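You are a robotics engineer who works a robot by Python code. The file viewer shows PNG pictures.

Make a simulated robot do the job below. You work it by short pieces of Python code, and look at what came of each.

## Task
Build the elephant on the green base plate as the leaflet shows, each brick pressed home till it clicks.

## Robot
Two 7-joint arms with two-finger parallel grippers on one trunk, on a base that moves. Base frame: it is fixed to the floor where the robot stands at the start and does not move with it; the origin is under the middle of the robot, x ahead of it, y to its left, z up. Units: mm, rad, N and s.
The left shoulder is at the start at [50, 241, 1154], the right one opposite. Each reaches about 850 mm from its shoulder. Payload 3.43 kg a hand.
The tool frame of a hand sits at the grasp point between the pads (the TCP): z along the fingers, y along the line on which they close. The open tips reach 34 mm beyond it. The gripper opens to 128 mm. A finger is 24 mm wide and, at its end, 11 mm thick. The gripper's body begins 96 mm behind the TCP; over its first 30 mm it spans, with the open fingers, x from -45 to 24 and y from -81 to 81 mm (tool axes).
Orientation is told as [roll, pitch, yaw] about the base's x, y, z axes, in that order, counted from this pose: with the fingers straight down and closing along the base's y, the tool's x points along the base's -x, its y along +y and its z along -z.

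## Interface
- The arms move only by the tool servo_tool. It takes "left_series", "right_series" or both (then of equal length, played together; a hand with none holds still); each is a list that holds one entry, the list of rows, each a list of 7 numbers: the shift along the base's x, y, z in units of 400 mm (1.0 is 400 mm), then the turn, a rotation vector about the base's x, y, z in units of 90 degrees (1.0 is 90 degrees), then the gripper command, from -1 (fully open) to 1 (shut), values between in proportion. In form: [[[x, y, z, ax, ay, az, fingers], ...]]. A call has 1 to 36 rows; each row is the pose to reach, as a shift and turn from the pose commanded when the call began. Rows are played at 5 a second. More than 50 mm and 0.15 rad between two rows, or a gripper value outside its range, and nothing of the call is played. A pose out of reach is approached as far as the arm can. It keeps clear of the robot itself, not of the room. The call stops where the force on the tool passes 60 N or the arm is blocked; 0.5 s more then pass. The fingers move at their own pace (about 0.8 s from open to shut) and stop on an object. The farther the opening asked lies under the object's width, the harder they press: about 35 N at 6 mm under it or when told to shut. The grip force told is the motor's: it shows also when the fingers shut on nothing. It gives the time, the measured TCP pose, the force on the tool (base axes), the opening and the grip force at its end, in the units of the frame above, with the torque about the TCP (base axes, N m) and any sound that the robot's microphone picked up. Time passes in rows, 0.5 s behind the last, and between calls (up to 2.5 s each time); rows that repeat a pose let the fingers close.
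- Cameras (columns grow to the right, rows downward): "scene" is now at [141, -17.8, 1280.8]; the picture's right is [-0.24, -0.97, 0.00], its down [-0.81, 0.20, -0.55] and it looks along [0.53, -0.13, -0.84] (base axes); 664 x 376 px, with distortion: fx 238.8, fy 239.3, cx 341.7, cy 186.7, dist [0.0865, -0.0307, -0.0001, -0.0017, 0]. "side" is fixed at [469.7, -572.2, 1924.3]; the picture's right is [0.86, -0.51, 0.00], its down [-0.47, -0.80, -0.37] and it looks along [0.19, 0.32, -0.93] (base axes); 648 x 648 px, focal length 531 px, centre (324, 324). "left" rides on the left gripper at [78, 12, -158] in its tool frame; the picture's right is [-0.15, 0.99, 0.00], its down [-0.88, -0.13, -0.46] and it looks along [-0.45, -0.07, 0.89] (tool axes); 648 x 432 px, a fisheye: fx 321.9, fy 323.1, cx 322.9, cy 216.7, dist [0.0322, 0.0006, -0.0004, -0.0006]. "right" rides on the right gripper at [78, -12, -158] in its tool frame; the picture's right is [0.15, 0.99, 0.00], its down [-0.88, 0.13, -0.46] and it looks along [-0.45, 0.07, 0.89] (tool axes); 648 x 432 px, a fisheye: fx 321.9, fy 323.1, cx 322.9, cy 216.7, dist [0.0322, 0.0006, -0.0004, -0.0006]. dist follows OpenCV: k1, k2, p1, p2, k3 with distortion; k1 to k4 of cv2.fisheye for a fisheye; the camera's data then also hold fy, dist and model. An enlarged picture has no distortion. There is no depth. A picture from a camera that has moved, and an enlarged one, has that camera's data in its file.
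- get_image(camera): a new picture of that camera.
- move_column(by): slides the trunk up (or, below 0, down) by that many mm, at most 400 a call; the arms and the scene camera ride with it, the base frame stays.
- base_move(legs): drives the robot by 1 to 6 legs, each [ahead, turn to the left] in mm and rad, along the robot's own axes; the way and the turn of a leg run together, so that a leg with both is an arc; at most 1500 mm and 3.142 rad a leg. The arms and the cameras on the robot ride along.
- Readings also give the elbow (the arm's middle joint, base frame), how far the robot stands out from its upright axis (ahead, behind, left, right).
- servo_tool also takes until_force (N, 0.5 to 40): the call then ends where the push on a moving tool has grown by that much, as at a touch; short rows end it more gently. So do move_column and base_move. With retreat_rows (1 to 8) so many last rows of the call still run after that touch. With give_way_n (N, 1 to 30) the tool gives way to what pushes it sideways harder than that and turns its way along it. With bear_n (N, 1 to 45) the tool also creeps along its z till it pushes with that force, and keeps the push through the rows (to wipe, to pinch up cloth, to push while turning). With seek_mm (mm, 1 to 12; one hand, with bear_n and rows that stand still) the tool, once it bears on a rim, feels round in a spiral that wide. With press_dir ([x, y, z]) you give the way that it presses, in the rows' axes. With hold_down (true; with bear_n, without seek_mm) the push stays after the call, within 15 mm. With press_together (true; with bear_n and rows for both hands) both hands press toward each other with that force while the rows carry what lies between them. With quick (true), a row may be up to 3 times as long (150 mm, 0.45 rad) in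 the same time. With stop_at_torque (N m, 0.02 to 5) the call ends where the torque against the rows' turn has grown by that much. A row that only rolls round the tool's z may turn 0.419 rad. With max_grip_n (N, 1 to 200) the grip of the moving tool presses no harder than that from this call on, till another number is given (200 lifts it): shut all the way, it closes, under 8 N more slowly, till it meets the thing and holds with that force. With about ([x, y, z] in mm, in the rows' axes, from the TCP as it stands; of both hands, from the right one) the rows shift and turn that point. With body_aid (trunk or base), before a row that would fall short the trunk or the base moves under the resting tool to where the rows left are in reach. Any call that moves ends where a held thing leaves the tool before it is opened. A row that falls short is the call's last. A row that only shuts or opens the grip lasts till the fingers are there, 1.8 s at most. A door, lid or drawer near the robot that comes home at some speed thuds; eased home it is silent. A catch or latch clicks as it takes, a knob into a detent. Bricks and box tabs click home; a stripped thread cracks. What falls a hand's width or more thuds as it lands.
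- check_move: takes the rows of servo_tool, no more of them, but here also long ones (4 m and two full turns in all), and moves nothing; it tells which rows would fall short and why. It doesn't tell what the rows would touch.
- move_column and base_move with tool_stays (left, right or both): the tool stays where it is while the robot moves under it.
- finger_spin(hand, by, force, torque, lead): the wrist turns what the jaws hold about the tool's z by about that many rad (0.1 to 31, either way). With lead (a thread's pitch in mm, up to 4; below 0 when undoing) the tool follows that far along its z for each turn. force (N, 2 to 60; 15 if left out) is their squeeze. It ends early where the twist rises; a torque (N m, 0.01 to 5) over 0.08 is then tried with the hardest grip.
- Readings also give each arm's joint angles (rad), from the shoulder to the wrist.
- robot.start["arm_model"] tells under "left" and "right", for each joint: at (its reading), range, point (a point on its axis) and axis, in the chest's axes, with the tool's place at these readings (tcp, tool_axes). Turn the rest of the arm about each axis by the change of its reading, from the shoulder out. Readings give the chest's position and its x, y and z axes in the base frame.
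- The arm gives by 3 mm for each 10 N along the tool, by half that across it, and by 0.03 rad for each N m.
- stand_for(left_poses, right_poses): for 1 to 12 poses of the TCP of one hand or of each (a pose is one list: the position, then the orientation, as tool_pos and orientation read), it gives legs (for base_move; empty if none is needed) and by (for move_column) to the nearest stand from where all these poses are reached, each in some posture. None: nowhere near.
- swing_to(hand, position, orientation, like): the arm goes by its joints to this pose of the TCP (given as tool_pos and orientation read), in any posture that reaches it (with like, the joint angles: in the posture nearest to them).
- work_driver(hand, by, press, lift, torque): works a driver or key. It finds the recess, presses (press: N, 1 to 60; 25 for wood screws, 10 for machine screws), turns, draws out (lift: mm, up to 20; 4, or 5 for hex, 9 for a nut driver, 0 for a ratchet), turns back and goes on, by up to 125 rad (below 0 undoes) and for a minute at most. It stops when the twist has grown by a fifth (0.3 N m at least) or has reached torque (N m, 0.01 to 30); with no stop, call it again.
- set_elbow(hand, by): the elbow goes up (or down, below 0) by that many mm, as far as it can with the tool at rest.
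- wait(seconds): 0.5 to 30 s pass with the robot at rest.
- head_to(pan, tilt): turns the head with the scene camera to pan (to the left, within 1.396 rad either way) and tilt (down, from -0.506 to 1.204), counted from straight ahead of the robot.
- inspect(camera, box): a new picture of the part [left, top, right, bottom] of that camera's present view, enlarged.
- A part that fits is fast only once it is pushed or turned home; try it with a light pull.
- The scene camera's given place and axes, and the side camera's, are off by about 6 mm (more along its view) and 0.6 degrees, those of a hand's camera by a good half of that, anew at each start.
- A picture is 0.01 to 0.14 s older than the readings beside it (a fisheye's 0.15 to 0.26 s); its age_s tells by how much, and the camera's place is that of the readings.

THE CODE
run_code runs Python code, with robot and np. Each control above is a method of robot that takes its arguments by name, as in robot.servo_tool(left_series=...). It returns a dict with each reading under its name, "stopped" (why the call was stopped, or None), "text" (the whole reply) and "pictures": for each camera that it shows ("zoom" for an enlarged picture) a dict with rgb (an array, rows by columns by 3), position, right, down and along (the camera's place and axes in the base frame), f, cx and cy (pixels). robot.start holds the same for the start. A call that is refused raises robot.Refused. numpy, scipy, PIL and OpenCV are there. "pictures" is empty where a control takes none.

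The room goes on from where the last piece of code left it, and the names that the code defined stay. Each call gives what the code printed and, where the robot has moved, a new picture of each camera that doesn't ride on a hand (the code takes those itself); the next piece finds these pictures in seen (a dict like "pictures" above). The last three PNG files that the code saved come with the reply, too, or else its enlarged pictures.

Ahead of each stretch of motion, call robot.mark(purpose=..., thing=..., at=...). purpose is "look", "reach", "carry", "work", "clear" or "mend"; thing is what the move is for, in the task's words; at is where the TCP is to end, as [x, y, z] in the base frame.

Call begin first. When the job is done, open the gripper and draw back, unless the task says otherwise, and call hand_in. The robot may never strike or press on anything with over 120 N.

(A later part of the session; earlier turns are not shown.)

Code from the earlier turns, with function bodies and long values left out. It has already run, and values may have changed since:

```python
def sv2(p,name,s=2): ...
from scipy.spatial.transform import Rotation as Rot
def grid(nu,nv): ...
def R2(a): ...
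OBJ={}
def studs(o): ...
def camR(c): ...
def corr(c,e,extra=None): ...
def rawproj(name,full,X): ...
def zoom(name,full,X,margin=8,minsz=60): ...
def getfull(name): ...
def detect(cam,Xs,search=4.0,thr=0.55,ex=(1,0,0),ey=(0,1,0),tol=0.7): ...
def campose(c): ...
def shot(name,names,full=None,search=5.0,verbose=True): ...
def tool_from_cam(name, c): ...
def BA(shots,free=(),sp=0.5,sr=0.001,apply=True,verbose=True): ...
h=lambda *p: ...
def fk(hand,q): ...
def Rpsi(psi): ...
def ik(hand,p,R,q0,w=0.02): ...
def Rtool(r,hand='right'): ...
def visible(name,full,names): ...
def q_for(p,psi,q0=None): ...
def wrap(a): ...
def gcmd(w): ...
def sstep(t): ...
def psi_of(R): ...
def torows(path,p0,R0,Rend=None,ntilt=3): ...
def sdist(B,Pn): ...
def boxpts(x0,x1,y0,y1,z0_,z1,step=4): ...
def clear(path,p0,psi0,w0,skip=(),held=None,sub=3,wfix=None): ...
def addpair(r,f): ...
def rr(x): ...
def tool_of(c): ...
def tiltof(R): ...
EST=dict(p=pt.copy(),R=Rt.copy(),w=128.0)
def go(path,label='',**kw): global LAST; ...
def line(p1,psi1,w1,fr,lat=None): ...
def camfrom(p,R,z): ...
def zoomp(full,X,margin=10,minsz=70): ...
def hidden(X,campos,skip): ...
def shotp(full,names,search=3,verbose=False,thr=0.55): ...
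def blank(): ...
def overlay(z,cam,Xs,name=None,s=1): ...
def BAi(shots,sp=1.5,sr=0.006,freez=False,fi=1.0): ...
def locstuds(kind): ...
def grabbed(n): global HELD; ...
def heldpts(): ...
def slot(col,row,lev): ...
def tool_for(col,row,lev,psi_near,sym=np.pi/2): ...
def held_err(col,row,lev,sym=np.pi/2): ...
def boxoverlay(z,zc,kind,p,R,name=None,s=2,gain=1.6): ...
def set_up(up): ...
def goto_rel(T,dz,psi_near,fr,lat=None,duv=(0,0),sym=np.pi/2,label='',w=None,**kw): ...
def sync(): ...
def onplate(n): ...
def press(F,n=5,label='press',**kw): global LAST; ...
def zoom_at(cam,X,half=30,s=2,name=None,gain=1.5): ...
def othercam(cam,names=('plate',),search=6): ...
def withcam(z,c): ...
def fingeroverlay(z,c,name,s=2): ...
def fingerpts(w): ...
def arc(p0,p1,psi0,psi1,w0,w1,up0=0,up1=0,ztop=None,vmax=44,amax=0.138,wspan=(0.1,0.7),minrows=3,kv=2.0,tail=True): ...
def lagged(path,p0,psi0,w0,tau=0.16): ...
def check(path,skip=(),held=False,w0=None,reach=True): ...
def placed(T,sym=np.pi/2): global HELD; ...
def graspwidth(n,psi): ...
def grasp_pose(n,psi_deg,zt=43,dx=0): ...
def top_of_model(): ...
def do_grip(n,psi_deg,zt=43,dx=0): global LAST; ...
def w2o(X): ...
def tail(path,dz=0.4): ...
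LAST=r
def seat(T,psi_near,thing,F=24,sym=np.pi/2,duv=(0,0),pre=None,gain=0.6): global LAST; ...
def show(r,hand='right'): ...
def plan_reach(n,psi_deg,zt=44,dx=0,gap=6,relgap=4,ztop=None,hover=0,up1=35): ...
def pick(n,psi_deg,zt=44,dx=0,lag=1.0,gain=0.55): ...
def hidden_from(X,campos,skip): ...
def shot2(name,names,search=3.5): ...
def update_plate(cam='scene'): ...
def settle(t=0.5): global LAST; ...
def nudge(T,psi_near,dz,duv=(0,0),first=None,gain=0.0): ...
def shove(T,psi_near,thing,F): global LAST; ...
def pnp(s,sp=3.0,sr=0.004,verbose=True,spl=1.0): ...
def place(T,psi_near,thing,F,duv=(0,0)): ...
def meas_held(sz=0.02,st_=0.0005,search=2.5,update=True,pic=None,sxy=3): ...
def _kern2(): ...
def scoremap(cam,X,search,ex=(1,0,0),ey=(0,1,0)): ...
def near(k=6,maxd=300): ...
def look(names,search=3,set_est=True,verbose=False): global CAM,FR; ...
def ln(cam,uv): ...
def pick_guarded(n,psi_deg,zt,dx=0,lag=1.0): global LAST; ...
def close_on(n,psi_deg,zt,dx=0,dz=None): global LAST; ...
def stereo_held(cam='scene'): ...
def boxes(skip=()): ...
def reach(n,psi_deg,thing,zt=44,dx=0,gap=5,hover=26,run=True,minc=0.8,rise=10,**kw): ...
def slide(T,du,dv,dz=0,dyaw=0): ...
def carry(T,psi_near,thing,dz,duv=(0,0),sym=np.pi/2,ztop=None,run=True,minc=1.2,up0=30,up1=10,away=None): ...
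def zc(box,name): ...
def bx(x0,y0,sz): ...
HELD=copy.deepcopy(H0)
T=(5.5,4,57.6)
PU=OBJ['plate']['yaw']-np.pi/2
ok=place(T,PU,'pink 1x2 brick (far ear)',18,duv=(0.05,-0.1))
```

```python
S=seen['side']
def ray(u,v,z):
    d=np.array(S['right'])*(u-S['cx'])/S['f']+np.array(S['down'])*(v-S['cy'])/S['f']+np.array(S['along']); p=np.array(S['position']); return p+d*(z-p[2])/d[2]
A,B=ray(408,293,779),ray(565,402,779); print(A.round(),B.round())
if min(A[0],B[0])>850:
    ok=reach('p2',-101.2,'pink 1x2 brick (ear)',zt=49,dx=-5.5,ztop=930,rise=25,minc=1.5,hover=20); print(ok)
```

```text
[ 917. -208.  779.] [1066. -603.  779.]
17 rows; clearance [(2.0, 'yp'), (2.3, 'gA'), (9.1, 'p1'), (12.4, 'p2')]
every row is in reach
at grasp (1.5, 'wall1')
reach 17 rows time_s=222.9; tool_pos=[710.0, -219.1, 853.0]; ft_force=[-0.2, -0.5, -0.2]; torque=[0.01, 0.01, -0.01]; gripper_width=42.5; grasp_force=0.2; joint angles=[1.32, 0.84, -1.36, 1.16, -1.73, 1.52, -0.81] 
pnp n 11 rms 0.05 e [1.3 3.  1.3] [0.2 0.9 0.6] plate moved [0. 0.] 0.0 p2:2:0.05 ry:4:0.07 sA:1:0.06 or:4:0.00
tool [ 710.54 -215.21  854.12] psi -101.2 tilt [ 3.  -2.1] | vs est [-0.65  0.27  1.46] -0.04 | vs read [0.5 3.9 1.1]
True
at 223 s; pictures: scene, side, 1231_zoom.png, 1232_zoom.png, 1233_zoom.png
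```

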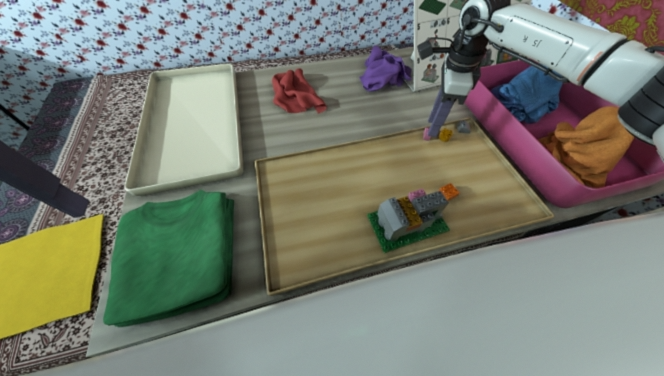

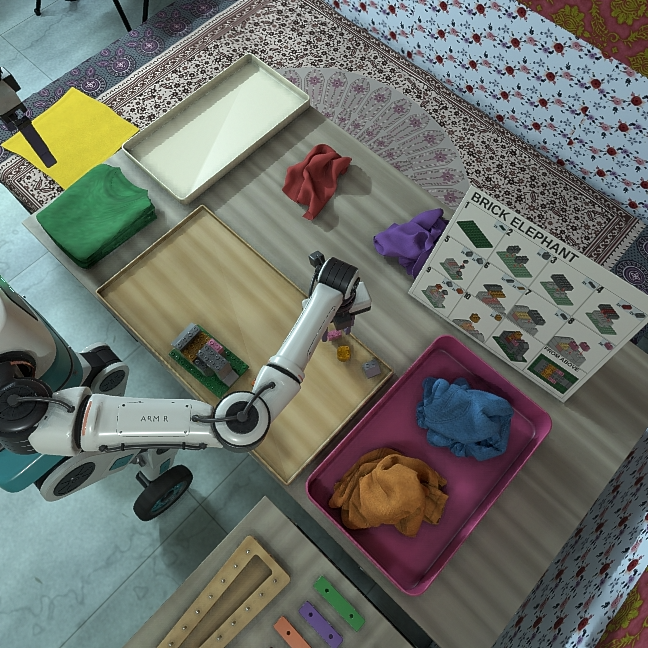

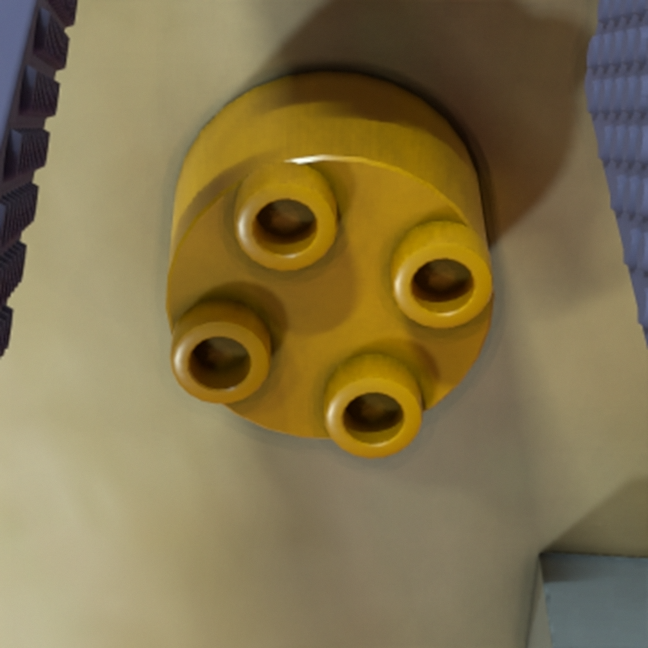

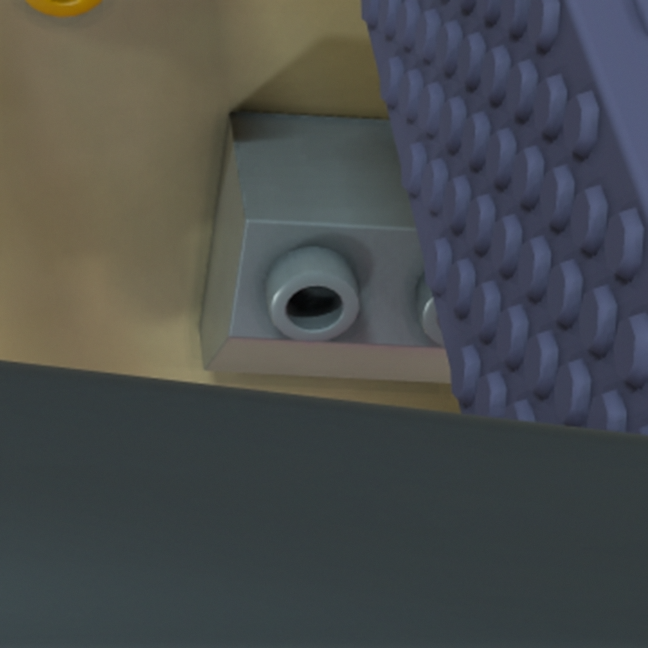

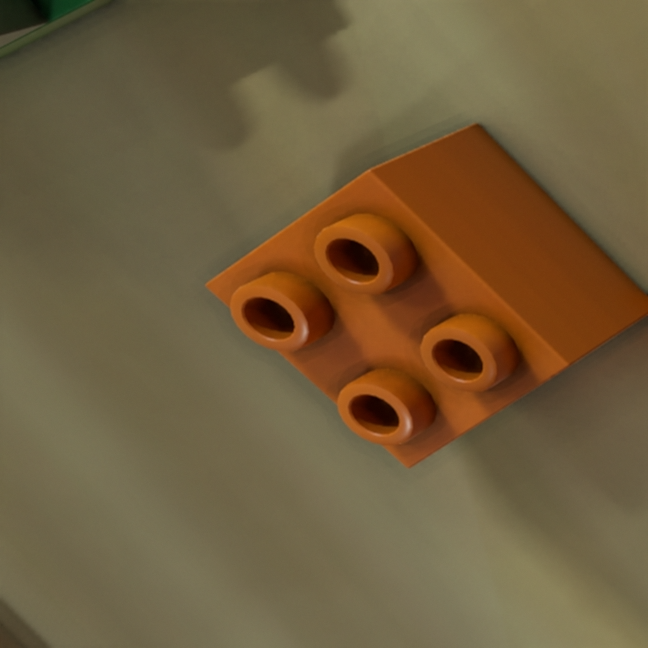

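```python
r=pick_guarded('p2',-101.2,49,-5.5); print(r['stopped'])
sv2(FR,'a.png')
```

```text
down 9 rows time_s=224.8; tool_pos=[710.9, -217.1, 831.9]; ft_force=[0.5, 0.0, -0.6]; torque=[0.01, 0.0, -0.02]; gripper_width=42.5; grasp_force=0.1; joint angles=[1.28, 0.83, -1.36, 1.14, -1.74, 1.48, -0.81] 
pnp n 10 rms 0.038 e [-0.3  2.3  0.6] [ 2.6  1.3 -0.4] plate moved [0. 0.] 0.0 p2:2:0.02 ry:4:0.02 or:4:0.00
tool [ 710.44 -215.37  832.7 ] psi -101.27 tilt [ 4.3 -2.6] | vs est [-0.74  0.11  0.04] -0.1 | vs read [-0.5  1.7  0.8]
tips over floor 12.74 force [0.5, 0.0, -0.6]
None
at 225 s; pictures: scene, side, a.png
```

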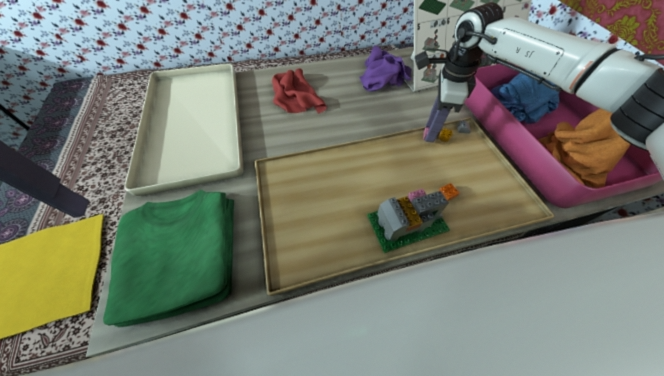

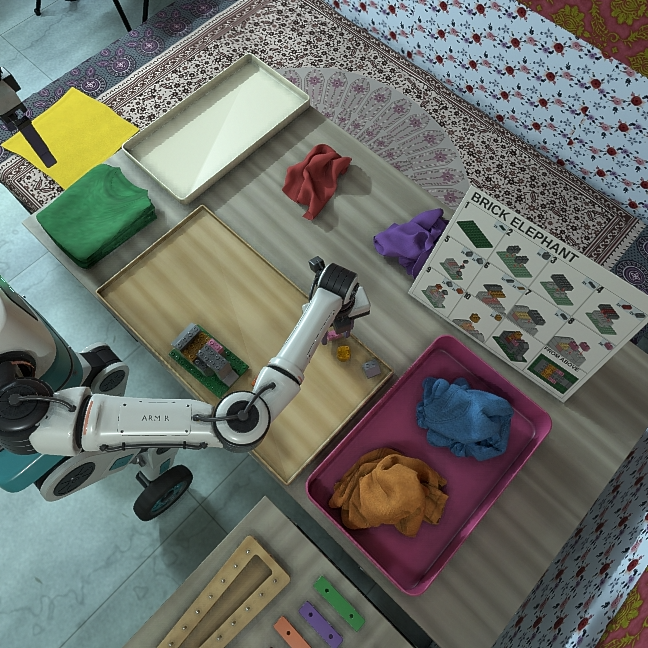

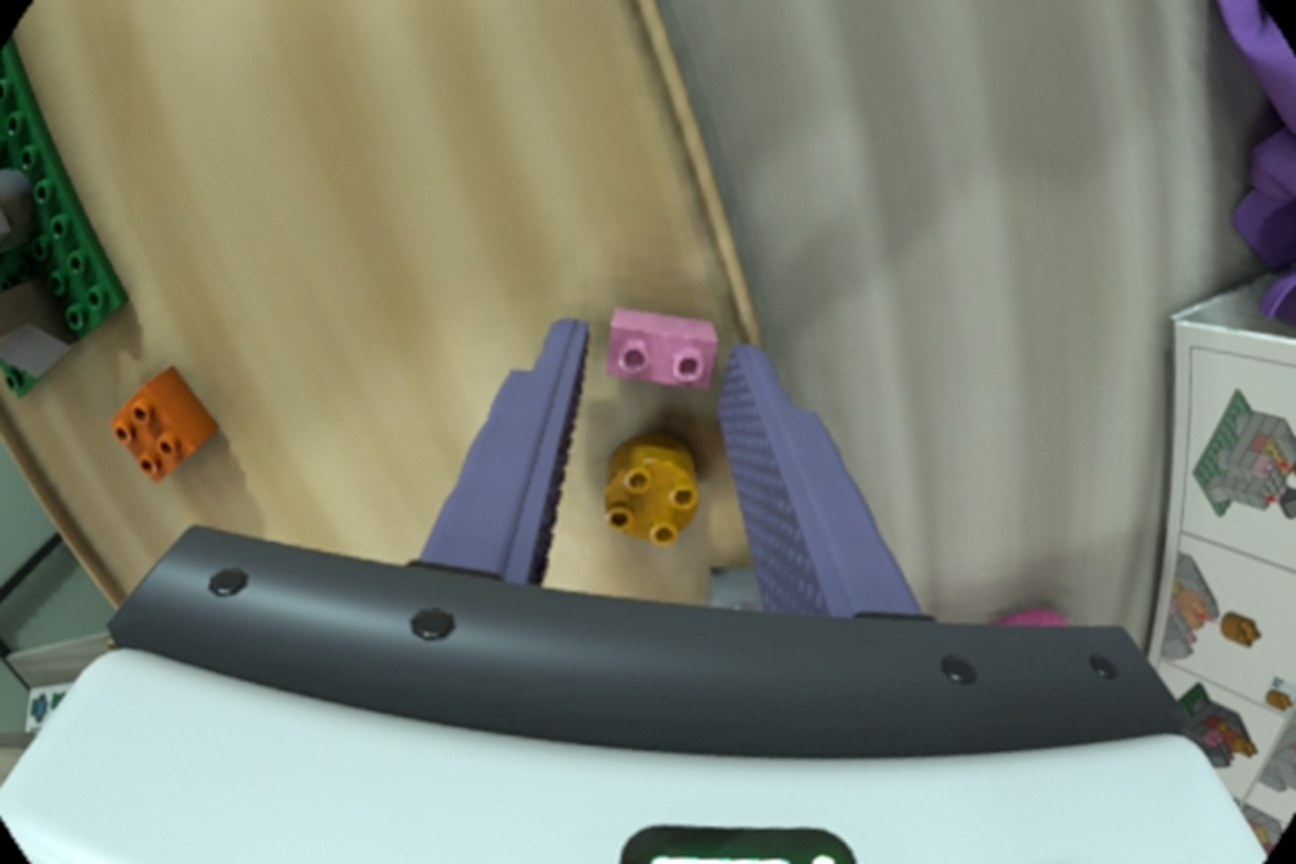

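```python
ok=close_on('p2',-101.2,49,-5.5,dz=0); print(ok)
update_plate()
T=(5.5,1,57.6); PU=OBJ['plate']['yaw']-np.pi/2; PV=OBJ['plate']['yaw']
for zt_,up1 in ((945,25),(950,32)):
    carry(T,PU,'pink',9,duv=(0.5,-3),ztop=zt_,run=False,up1=up1)
meas_held(pic='b.png')
```

```text
closing correction [ 0.74 -0.11  0.  ]
close 3 rows time_s=225.9; tool_pos=[710.6, -217.7, 832.8]; ft_force=[0.2, -0.4, 0.4]; torque=[-0.03, -0.02, 0.01]; gripper_width=30.3; grasp_force=35.3; joint angles=[1.28, 0.83, -1.36, 1.13, -1.74, 1.48, -0.82] 
pnp n 8 rms 0.033 e [1.  3.3 0.4] [ 1.3  0.1 -0. ] plate moved [0. 0.] 0.0 ry:4:0.00 or:4:0.00
tool [ 711.37 -214.94  832.87] psi -101.2 tilt [ 3.  -3.3] | vs est [0.18 0.55 0.18] -0.03 | vs read [0.8 2.8 0.1]
held 2 / 2 score 0.77 rms 0.035 change [0.18 0.1  0.  ] [-0. -0.  0.] p [ 4.94 -0.1  49.23] yaw 89.97 up [3.6 2.6]
True
scene pnp n 51 rms 0.084 e [-0.2 -1.2 -0.3] [ 0.3 -0.6  0.6] plate moved [-0.81 -0.26] 0.0 plate:17:0.02 gA:8:0.11 gC:2:0.04 yp:8:0.15 p1:2:0.10 s4:4:0.04 or:4:0.01 ry:4:0.06 sA:2:0.19
19 rows; clearance [(2.3, 'wall1'), (2.2, 'gA'), (2.7, 'yp')]
every row is in reach
NOT RUN 2.2
19 rows; clearance [(2.4, 'wall1'), (2.5, 'gA'), (2.7, 'yp')]
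every row is in reach
NOT RUN 2.4
held 2 / 2 score 0.77 rms 0.035 change [ 0. -0.  0.] [-0. -0.  0.] p [ 4.94 -0.1  49.23] yaw 89.97 up [3.6 2.6]
at 226 s; pictures: scene, side, b.png
```

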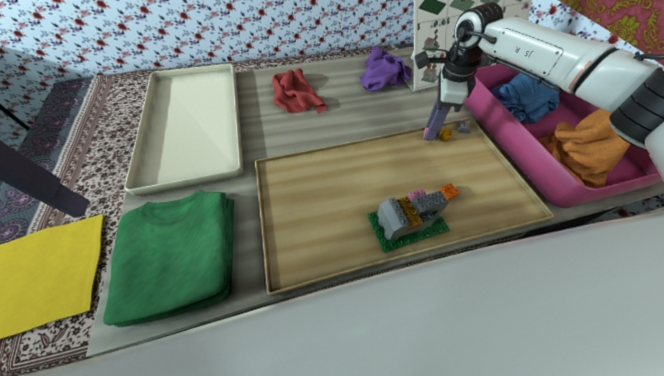

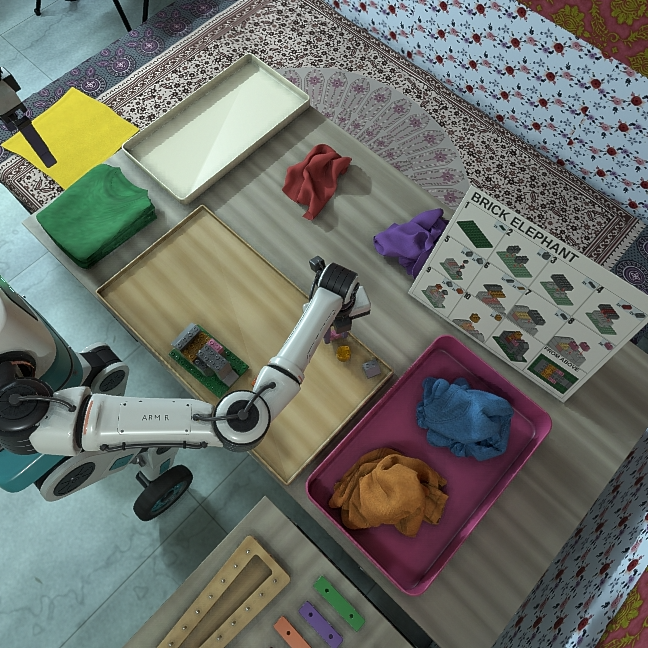

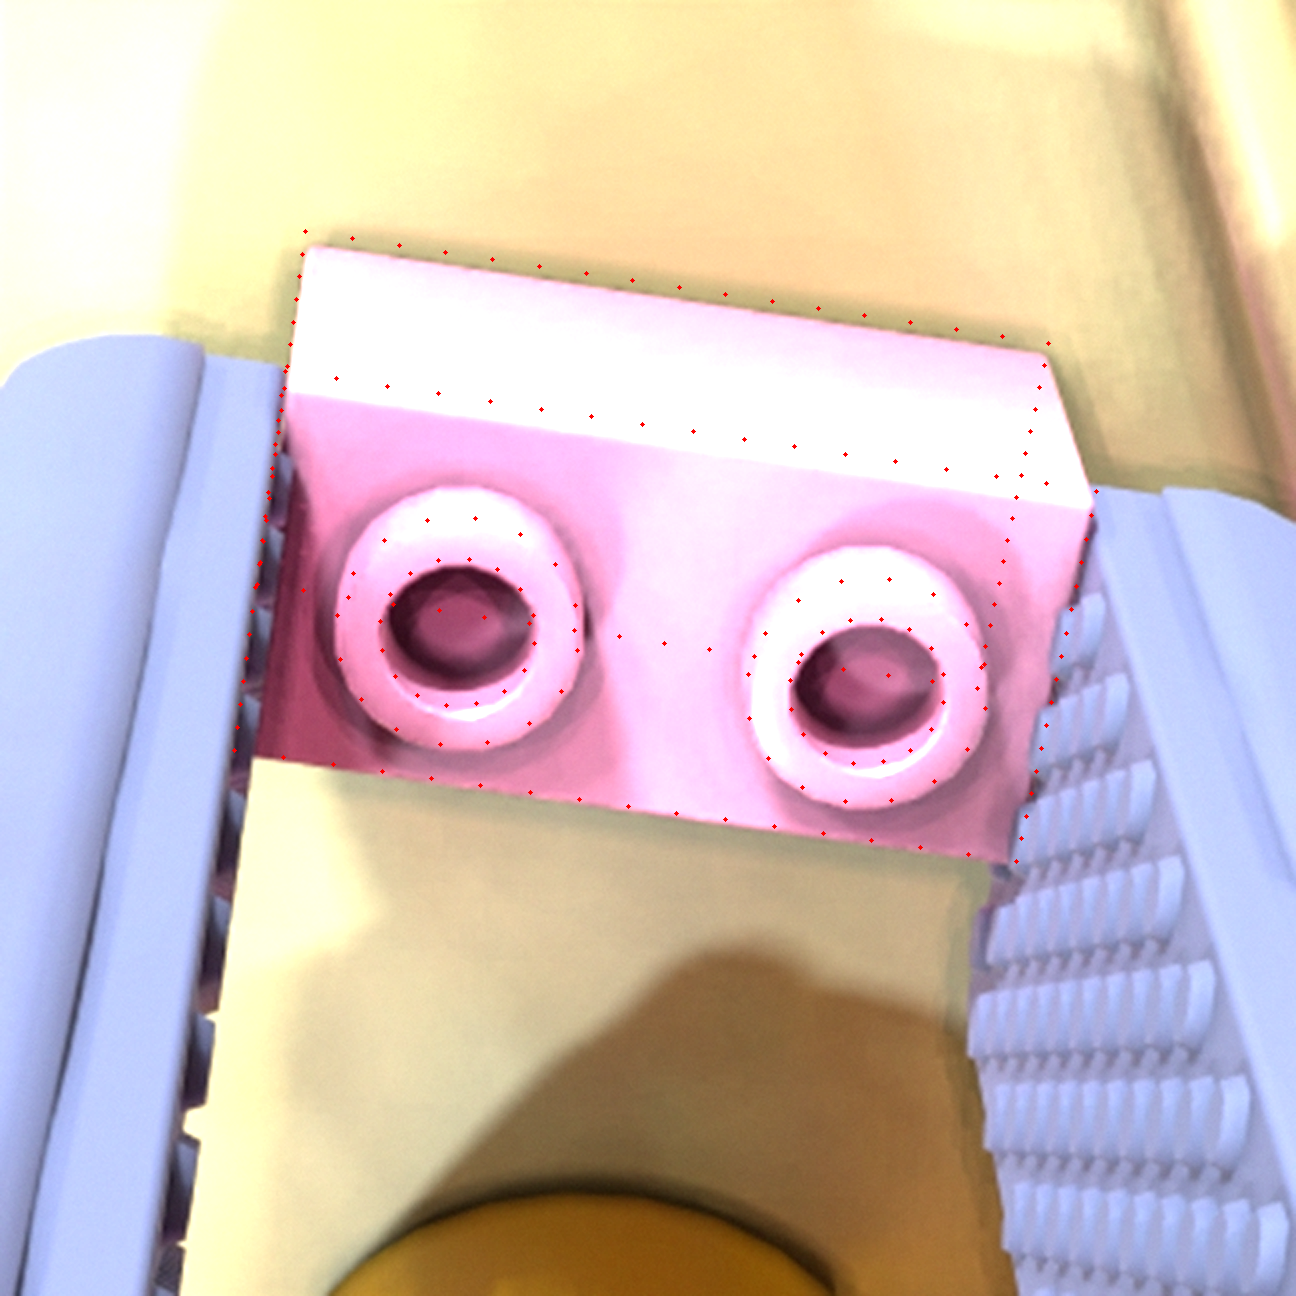

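```python
ok=carry(T,PU,'pink 1x2 brick (near ear)',9,duv=(0.3,-3.3),ztop=950,up1=32); print(ok)
```

```text
19 rows; clearance [(2.4, 'wall1'), (2.8, 'gA'), (2.7, 'yp')]
every row is in reach
carry 19 rows time_s=229.8; tool_pos=[412.4, -150.0, 905.0]; ft_force=[0.8, 0.2, -0.2]; torque=[0.0, 0.0, 0.01]; gripper_width=30.3; grasp_force=35.0; joint angles=[1.32, 1.21, -1.37, 2.47, -1.65, 1.62, 1.16] 
pnp n 37 rms 0.05 e [1.2 2.  1.7] [-2.2 -0.4 -0.7] plate moved [0.07 0.35] 0.05 p1:2:0.04 plate:12:0.01 yp:7:0.10 gA:8:0.04 s4:4:0.01 or:4:0.00
tool [ 414.07 -147.92  906.85] psi -159.61 tilt [0.5 1.7] | vs est [ 0.3  -1.37  0.98] 0.19 | vs read [1.7 2.1 1.9]
held 2 / 2 score 0.74 rms 0.115 change [-0.14  0.04  0.  ] [ 0.   0.  -2.7] p [ 4.8  -0.06 49.23] yaw 89.82 up [3.6 2.6]
brick vs seat: u 1.80 v -4.08 z 9.95 yaw 0.29 deg, lean(u,v) [3.7 5. ] mrad
True
at 230 s; pictures: scene, side, 1268_zoom.png, 1269_zoom.png, 1270_zoom.png
```

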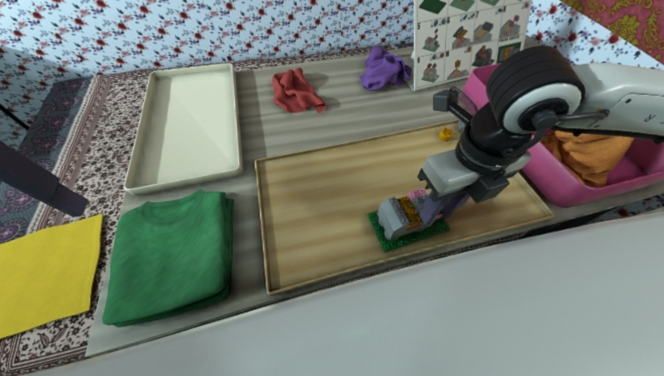

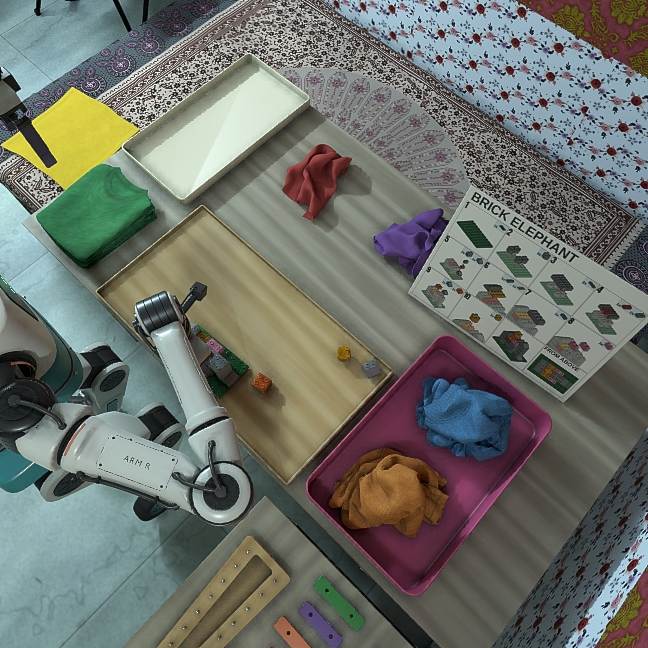

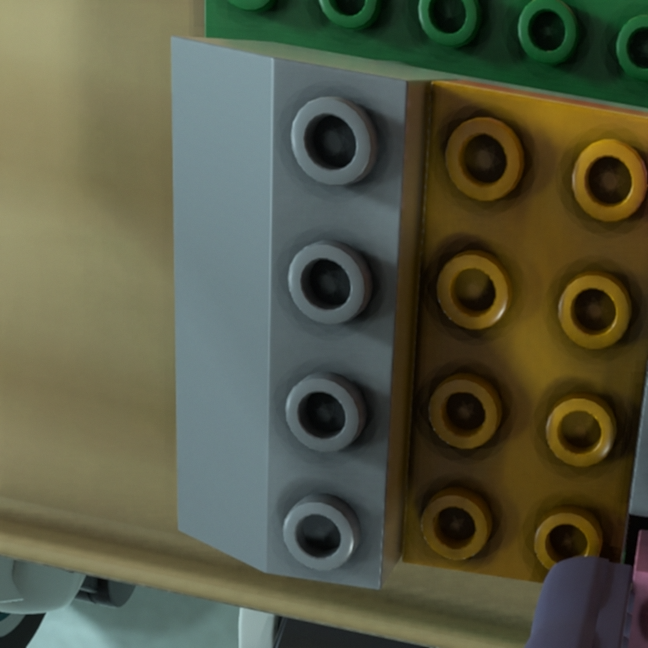

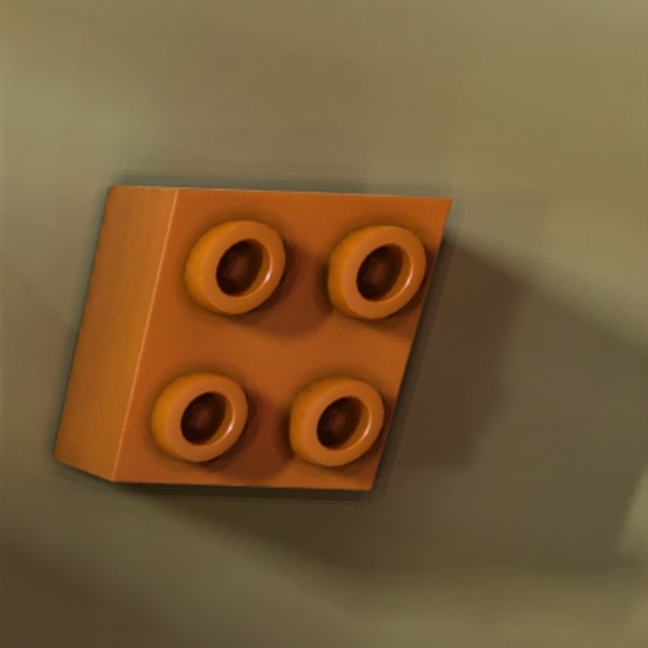

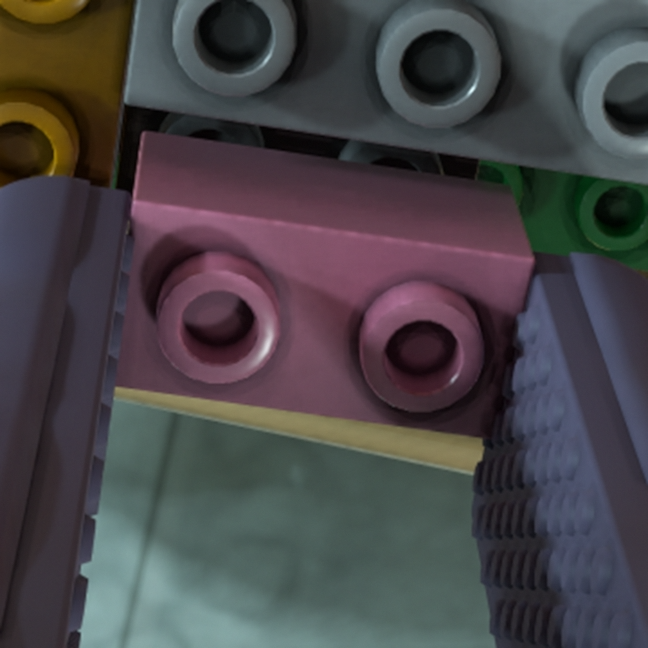

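```python
HELD['p']=np.array([4.92,-0.09,49.23]); HELD['R']=Rot.from_euler('z',0.0025).as_matrix()@HELD['R']
held_err(*T)
ok=place(T,PU,'pink 1x2 brick (near ear)',18,duv=(0.05,0.1)); print(ok)
```

```text
brick vs seat: u 1.78 v -3.96 z 9.95 yaw 0.14 deg, lean(u,v) [3.7 5. ] mrad
nudge 6 rows time_s=231.2; tool_pos=[415.9, -147.5, 899.7]; ft_force=[-0.4, -0.3, 5.7]; torque=[-0.03, -0.01, -0.04]; gripper_width=30.3; grasp_force=34.9; joint angles=[1.31, 1.19, -1.38, 2.45, -1.67, 1.61, 1.16] 
pnp n 37 rms 0.057 e [ 1.8  1.5 -0.3] [-1.   2.1 -0.7] plate moved [0.31 0.11] 0.1 p1:2:0.04 plate:12:0.01 yp:7:0.13 gA:8:0.04 s4:4:0.00 or:4:0.00
tool [ 417.43 -144.79  899.77] psi -159.61 tilt [ 0.3 -0.4] | vs est [0.16 0.09 1.07] 0.14 | vs read [1.5 2.7 0.1]
held 2 / 2 score 0.78 rms 0.107 change [-0.14  0.04  0.  ] [ 0.   0.  -2.5] p [ 4.78 -0.05 49.23] yaw 89.82 up [3.6 2.6]
brick vs seat: u 0.05 v -0.12 z 2.88 yaw 0.18 deg, lean(u,v) [2.8 3.1] mrad
time_s=232.8; tool_pos=[417.1, -146.9, 896.2]; ft_force=[0.4, -0.3, 3.7]; torque=[-0.07, -0.08, 0.02]; gripper_width=30.3; grasp_force=34.6; joint angles=[1.3, 1.19, -1.38, 2.45, -1.68, 1.61, 1.16] | STOP: stopped in row 5 (right hand): the force on the tool changed by as much as 
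  extra {'heard': 'click'}
pnp n 37 rms 0.05 e [1.6 2.3 0.9] [-1.9  0.6  0.9] plate moved [ 0.78 -0.01] 0.04 p1:2:0.07 plate:12:0.01 yp:7:0.09 gA:8:0.02 s4:4:0.02 or:4:0.00
tool [ 418.2  -144.76  896.77] psi -159.56 tilt [-0.8 -1. ] | vs est [0.77 0.03 0.51] 0.05 | vs read [1.1 2.1 0.6]
held 2 / 2 score 0.8 rms 0.098 change [0.01 0.   0.  ] [ 0.  -0.   0.1] p [ 4.79 -0.05 49.23] yaw 89.83 up [3.6 2.7]
brick vs seat: u 0.05 v -0.10 z -0.12 yaw 0.19 deg, lean(u,v) [1.6 2.9] mrad
HEARD click OK
True
at 233 s; pictures: scene, side, 1289_zoom.png, 1290_zoom.png, 1291_zoom.png
```

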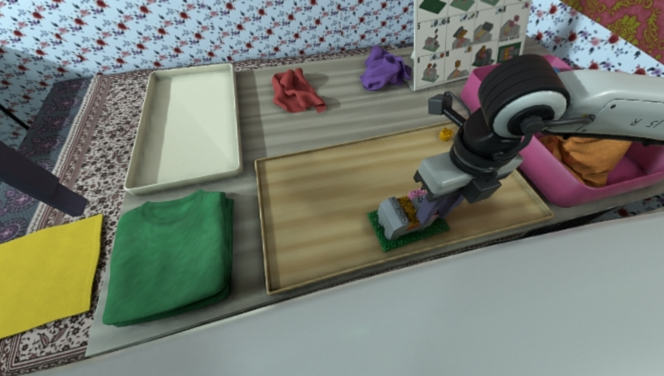

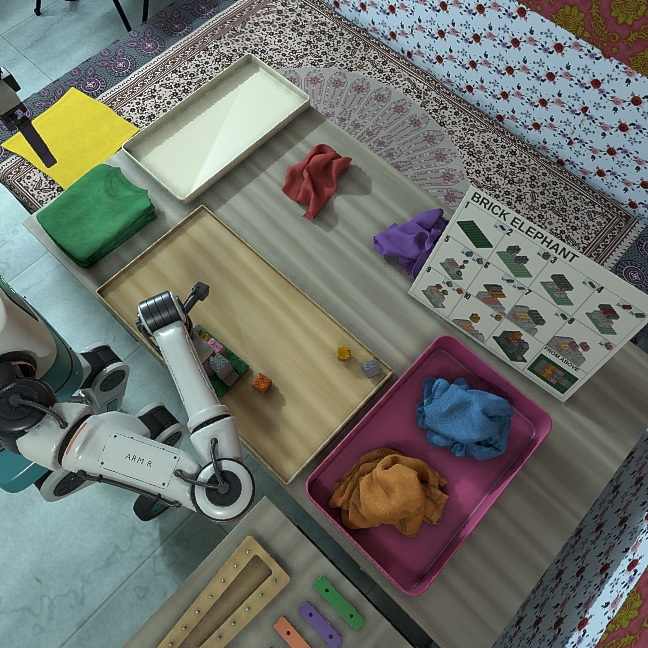

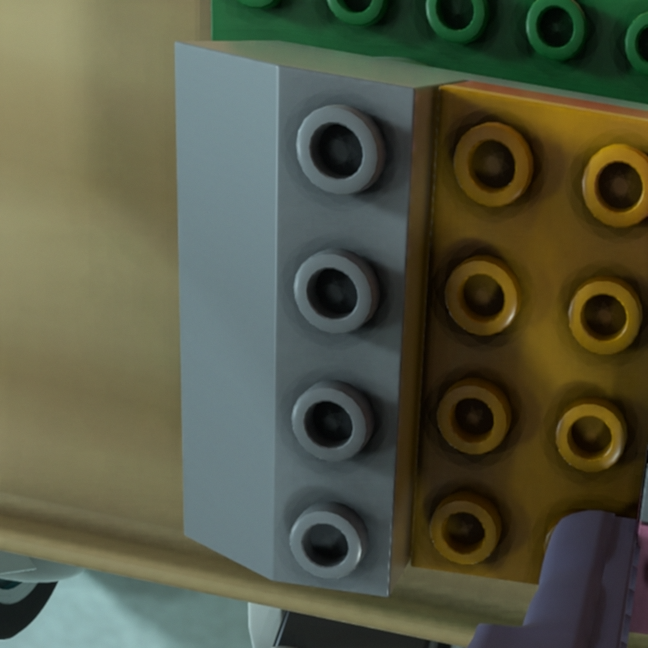

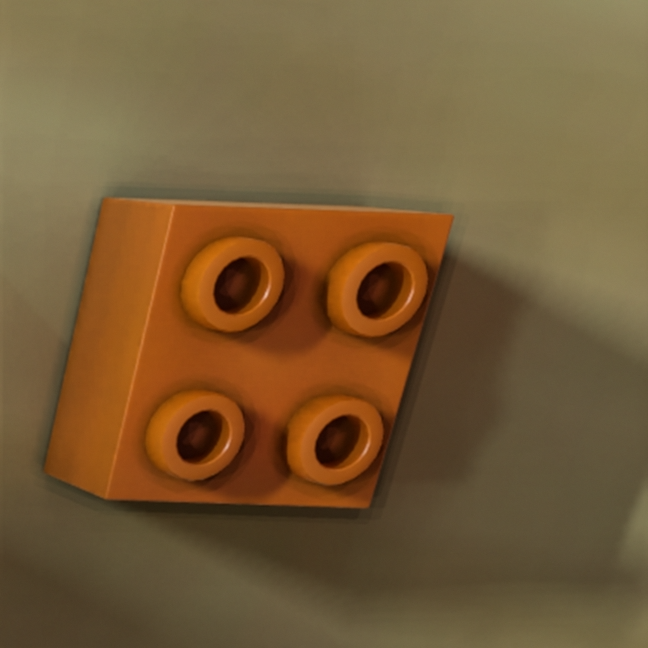

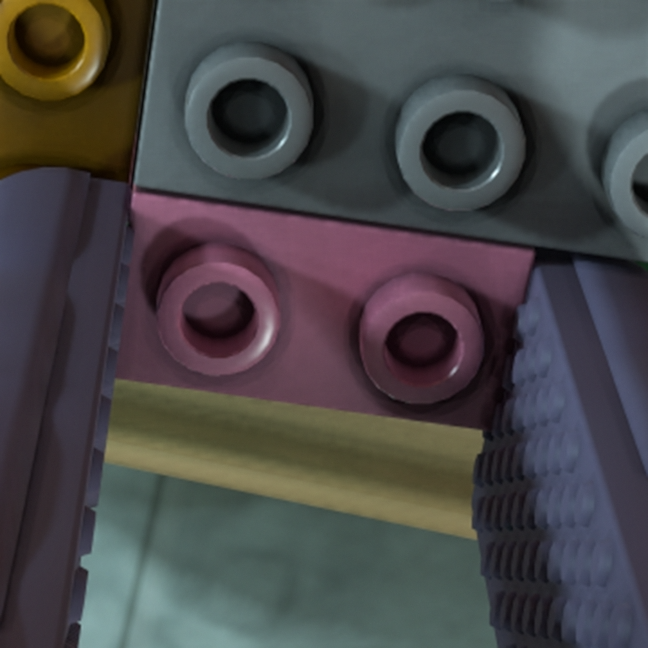

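```python
placed(T)
def reach2(n,psi_deg,thing,away,zt=44,dx=0,gap=5,hover=26,run=True,minc=0.8,rise=10,**kw):
    p0=EST['p'].copy(); EST['p']=p0+np.r_[away,0]
    try: path=plan_reach(n,psi_deg,zt,dx,gap,hover=hover,up1=hover+rise,**kw)
    finally: EST['p']=p0
    path[0]=(p0,path[0][1],path[0][2]); path[1]=(p0+[0,0,0.3],path[1][1],path[1][2])
    path=tail(path); c,ok=check(path)
    tgt,psi=grasp_pose(n,psi_deg,zt,dx)
    print('at grasp',sdist(boxes([n]),fingerpts(path[-1][2])@Rpsi(psi).T+tgt))
    if not(run and ok and c>minc): print('NOT RUN'); return False
    robot.mark(purpose='reach',thing=thing,at=tgt.round(1).tolist())
    EST['p']=EST['p']-[0,0,0.4*max(0,LAST['right_ft_force'][2])]
    go(path,'reach'); look(near()); return True
aw=R2(OBJ['plate']['yaw'])@np.array([0,-2.5])
reach2('or',-62.6,'orange 2x2 brick',aw,zt=44,run=False,ztop=935,rise=45,hover=26)
reach2('or',-152.6,'orange 2x2 brick',aw,zt=44,run=False,ztop=935,rise=45,hover=26)
```

```text
23 rows; clearance [(0.9, 'gA'), (22.1, 'p2'), (22.3, 'gA'), (21.5, 'p2'), (19.0, 'gA'), (14.9, 'p2'), (4.9, 'gA'), (13.1, 'or')]
every row is in reach
at grasp (34.4, 'plate')
NOT RUN
14 rows; clearance [(0.9, 'gA'), (13.6, 'p2'), (2.5, 'gA'), (13.1, 'or')]
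every row is in reach
at grasp (14.0, 'plate')
NOT RUN
at 233 s; pictures: scene, side
```

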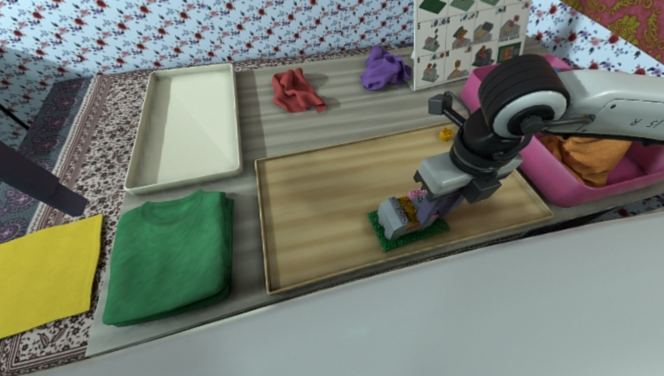

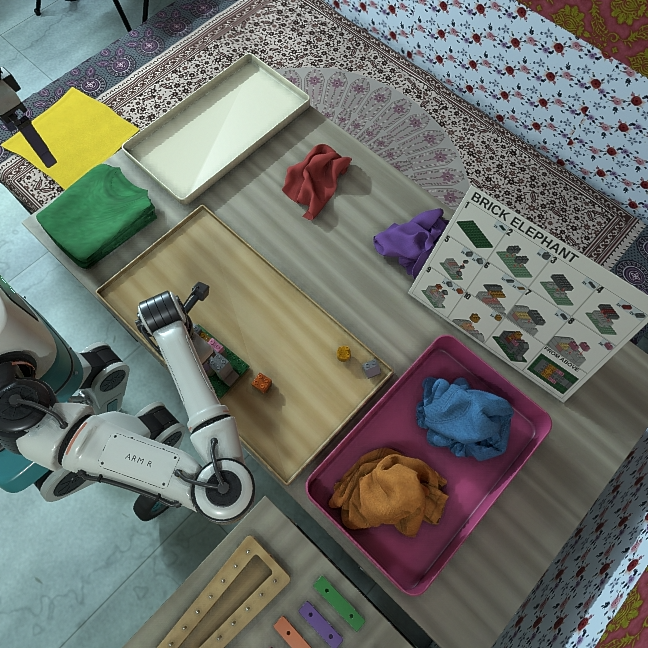

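```python
ok=reach2('or',-62.6,'orange 2x2 brick',aw,zt=44,ztop=938,rise=58,hover=26,minc=0.7); print(ok)
```

```text
24 rows; clearance [(0.9, 'gA'), (24.8, 'p2'), (23.8, 'gA'), (21.9, 'p2'), (13.9, 'gA'), (13.1, 'or')]
every row is in reach
at grasp (34.4, 'plate')
reach 24 rows time_s=237.8; tool_pos=[515.4, -229.7, 853.7]; ft_force=[-0.6, 0.1, -0.2]; torque=[0.0, -0.06, -0.02]; gripper_width=41.2; grasp_force=0.1; joint angles=[1.21, 1.34, -1.4, 2.09, -1.73, 1.46, -1.03] 
pnp n 18 rms 0.036 e [-0.2  1.7  1.3] [-0.8 -1.3  0.1] plate moved [-0.85 -0.37] -0.05 gA:4:0.00 plate:10:0.00 or:4:0.00
tool [ 516.42 -227.04  855.5 ] psi -62.72 tilt [ 0.  -1.6] | vs est [-1.11  0.38  1.84] -0.17 | vs read [1.  2.7 1.8]
True
at 238 s; pictures: scene, side, 1299_zoom.png, 1300_zoom.png, 1301_zoom.png
```

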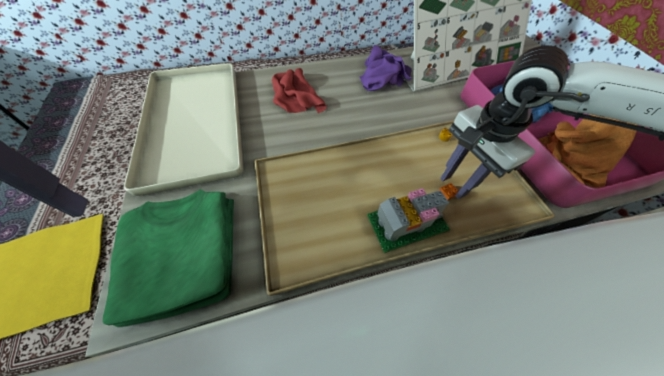

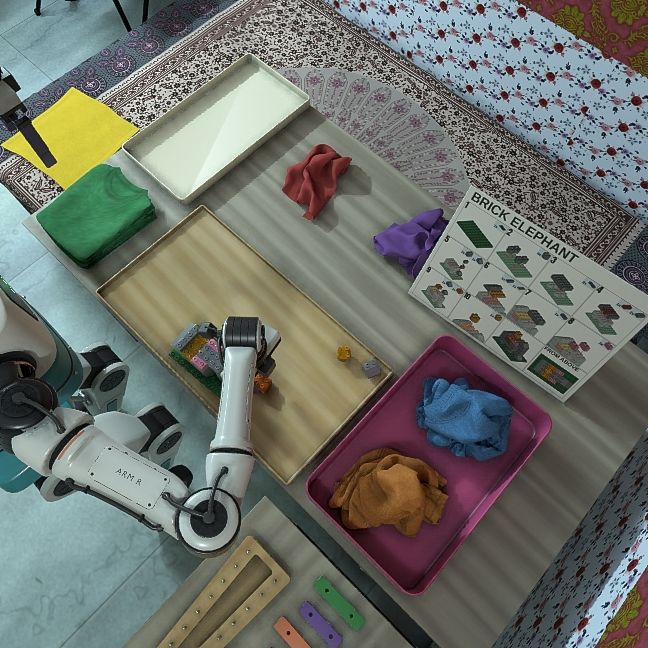

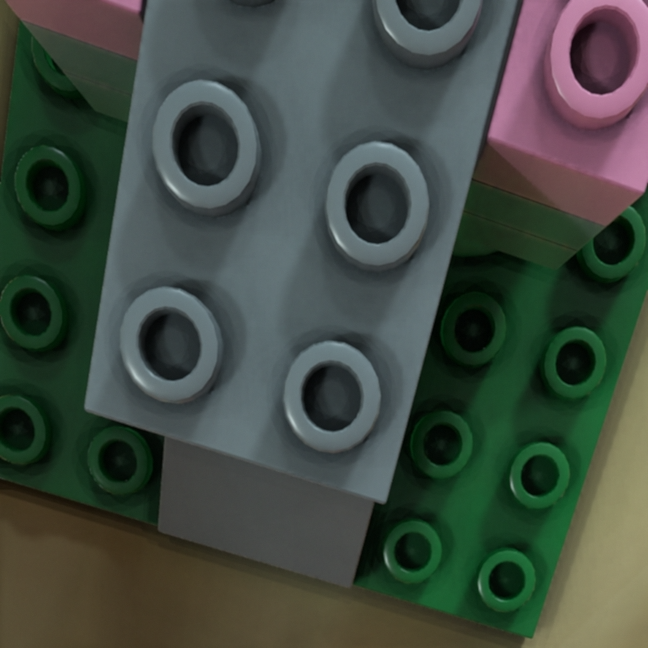

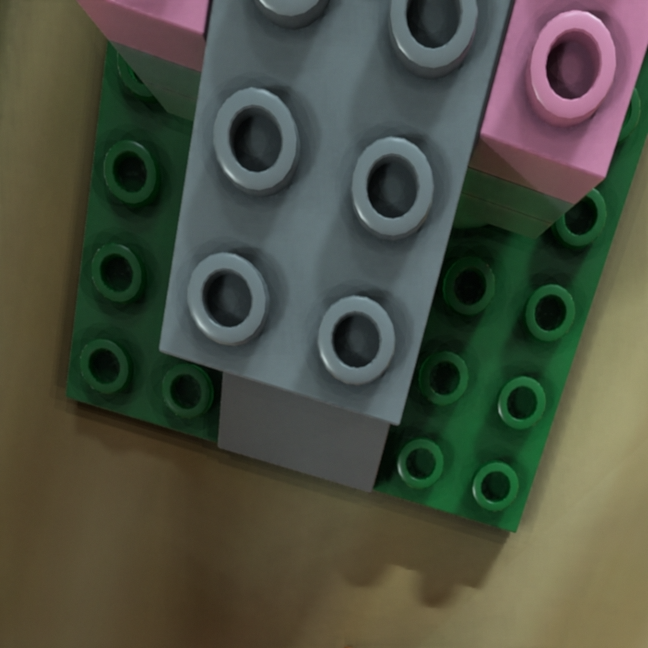

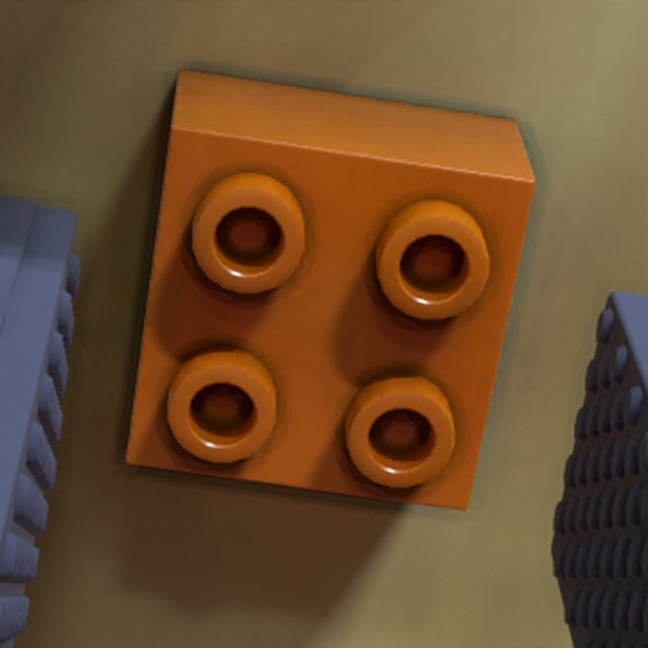

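```python
ok=pick('or',-62.6,44.3,0); print(ok)
T=(3.5,2.5,64.0); PU=OBJ['plate']['yaw']-np.pi/2; PV=OBJ['plate']['yaw']
for dz,zt_,up0,up1 in ((16,940,75,12),(19,940,80,12)):
    carry(T,PV,'orange',dz,ztop=zt_,run=False,up0=up0,up1=up1)
```

```text
pick move [  1.11  -0.38 -27.54] 0.17
pick 7 rows time_s=240.0; tool_pos=[516.3, -230.8, 827.2]; ft_force=[0.1, -0.2, 0.6]; torque=[0.0, -0.01, 0.0]; gripper_width=30.4; grasp_force=34.8; joint angles=[1.16, 1.32, -1.43, 2.06, -1.78, 1.4, -1.03] 
pnp n 14 rms 0.042 e [-1.1  2.7 -0.4] [ 0.4 -1.9 -1.7] plate moved [ 0. -0.] 0.0 gA:4:0.00 plate:10:0.00
tool [ 517.19 -228.27  827.67] psi -62.76 tilt [-0.8 -1.7] | vs est [-0.34 -0.84 -0.29] -0.2 | vs read [0.9 2.5 0.5]
held 4 / 4 score 0.79 rms 0.057 change [-0.18 -0.56 -0.  ] [ 0.  -0.   2.1] p [ 0.48  0.08 44.  ] yaw 89.92 up [-1.5  1.2]
True
14 rows; clearance [(23.2, 'gA'), (21.2, 'p1'), (3.3, 'gA'), (3.5, 's4'), (3.3, 'gA'), (3.3, 's4'), (3.2, 'gA')]
every row is in reach
NOT RUN 3.2
14 rows; clearance [(23.5, 'gA'), (22.3, 'p1'), (4.2, 'gA'), (3.9, 's4')]
every row is in reach
NOT RUN 3.9
at 240 s; pictures: scene, side, 1305_zoom.png, 1306_zoom.png, 1307_zoom.png
```

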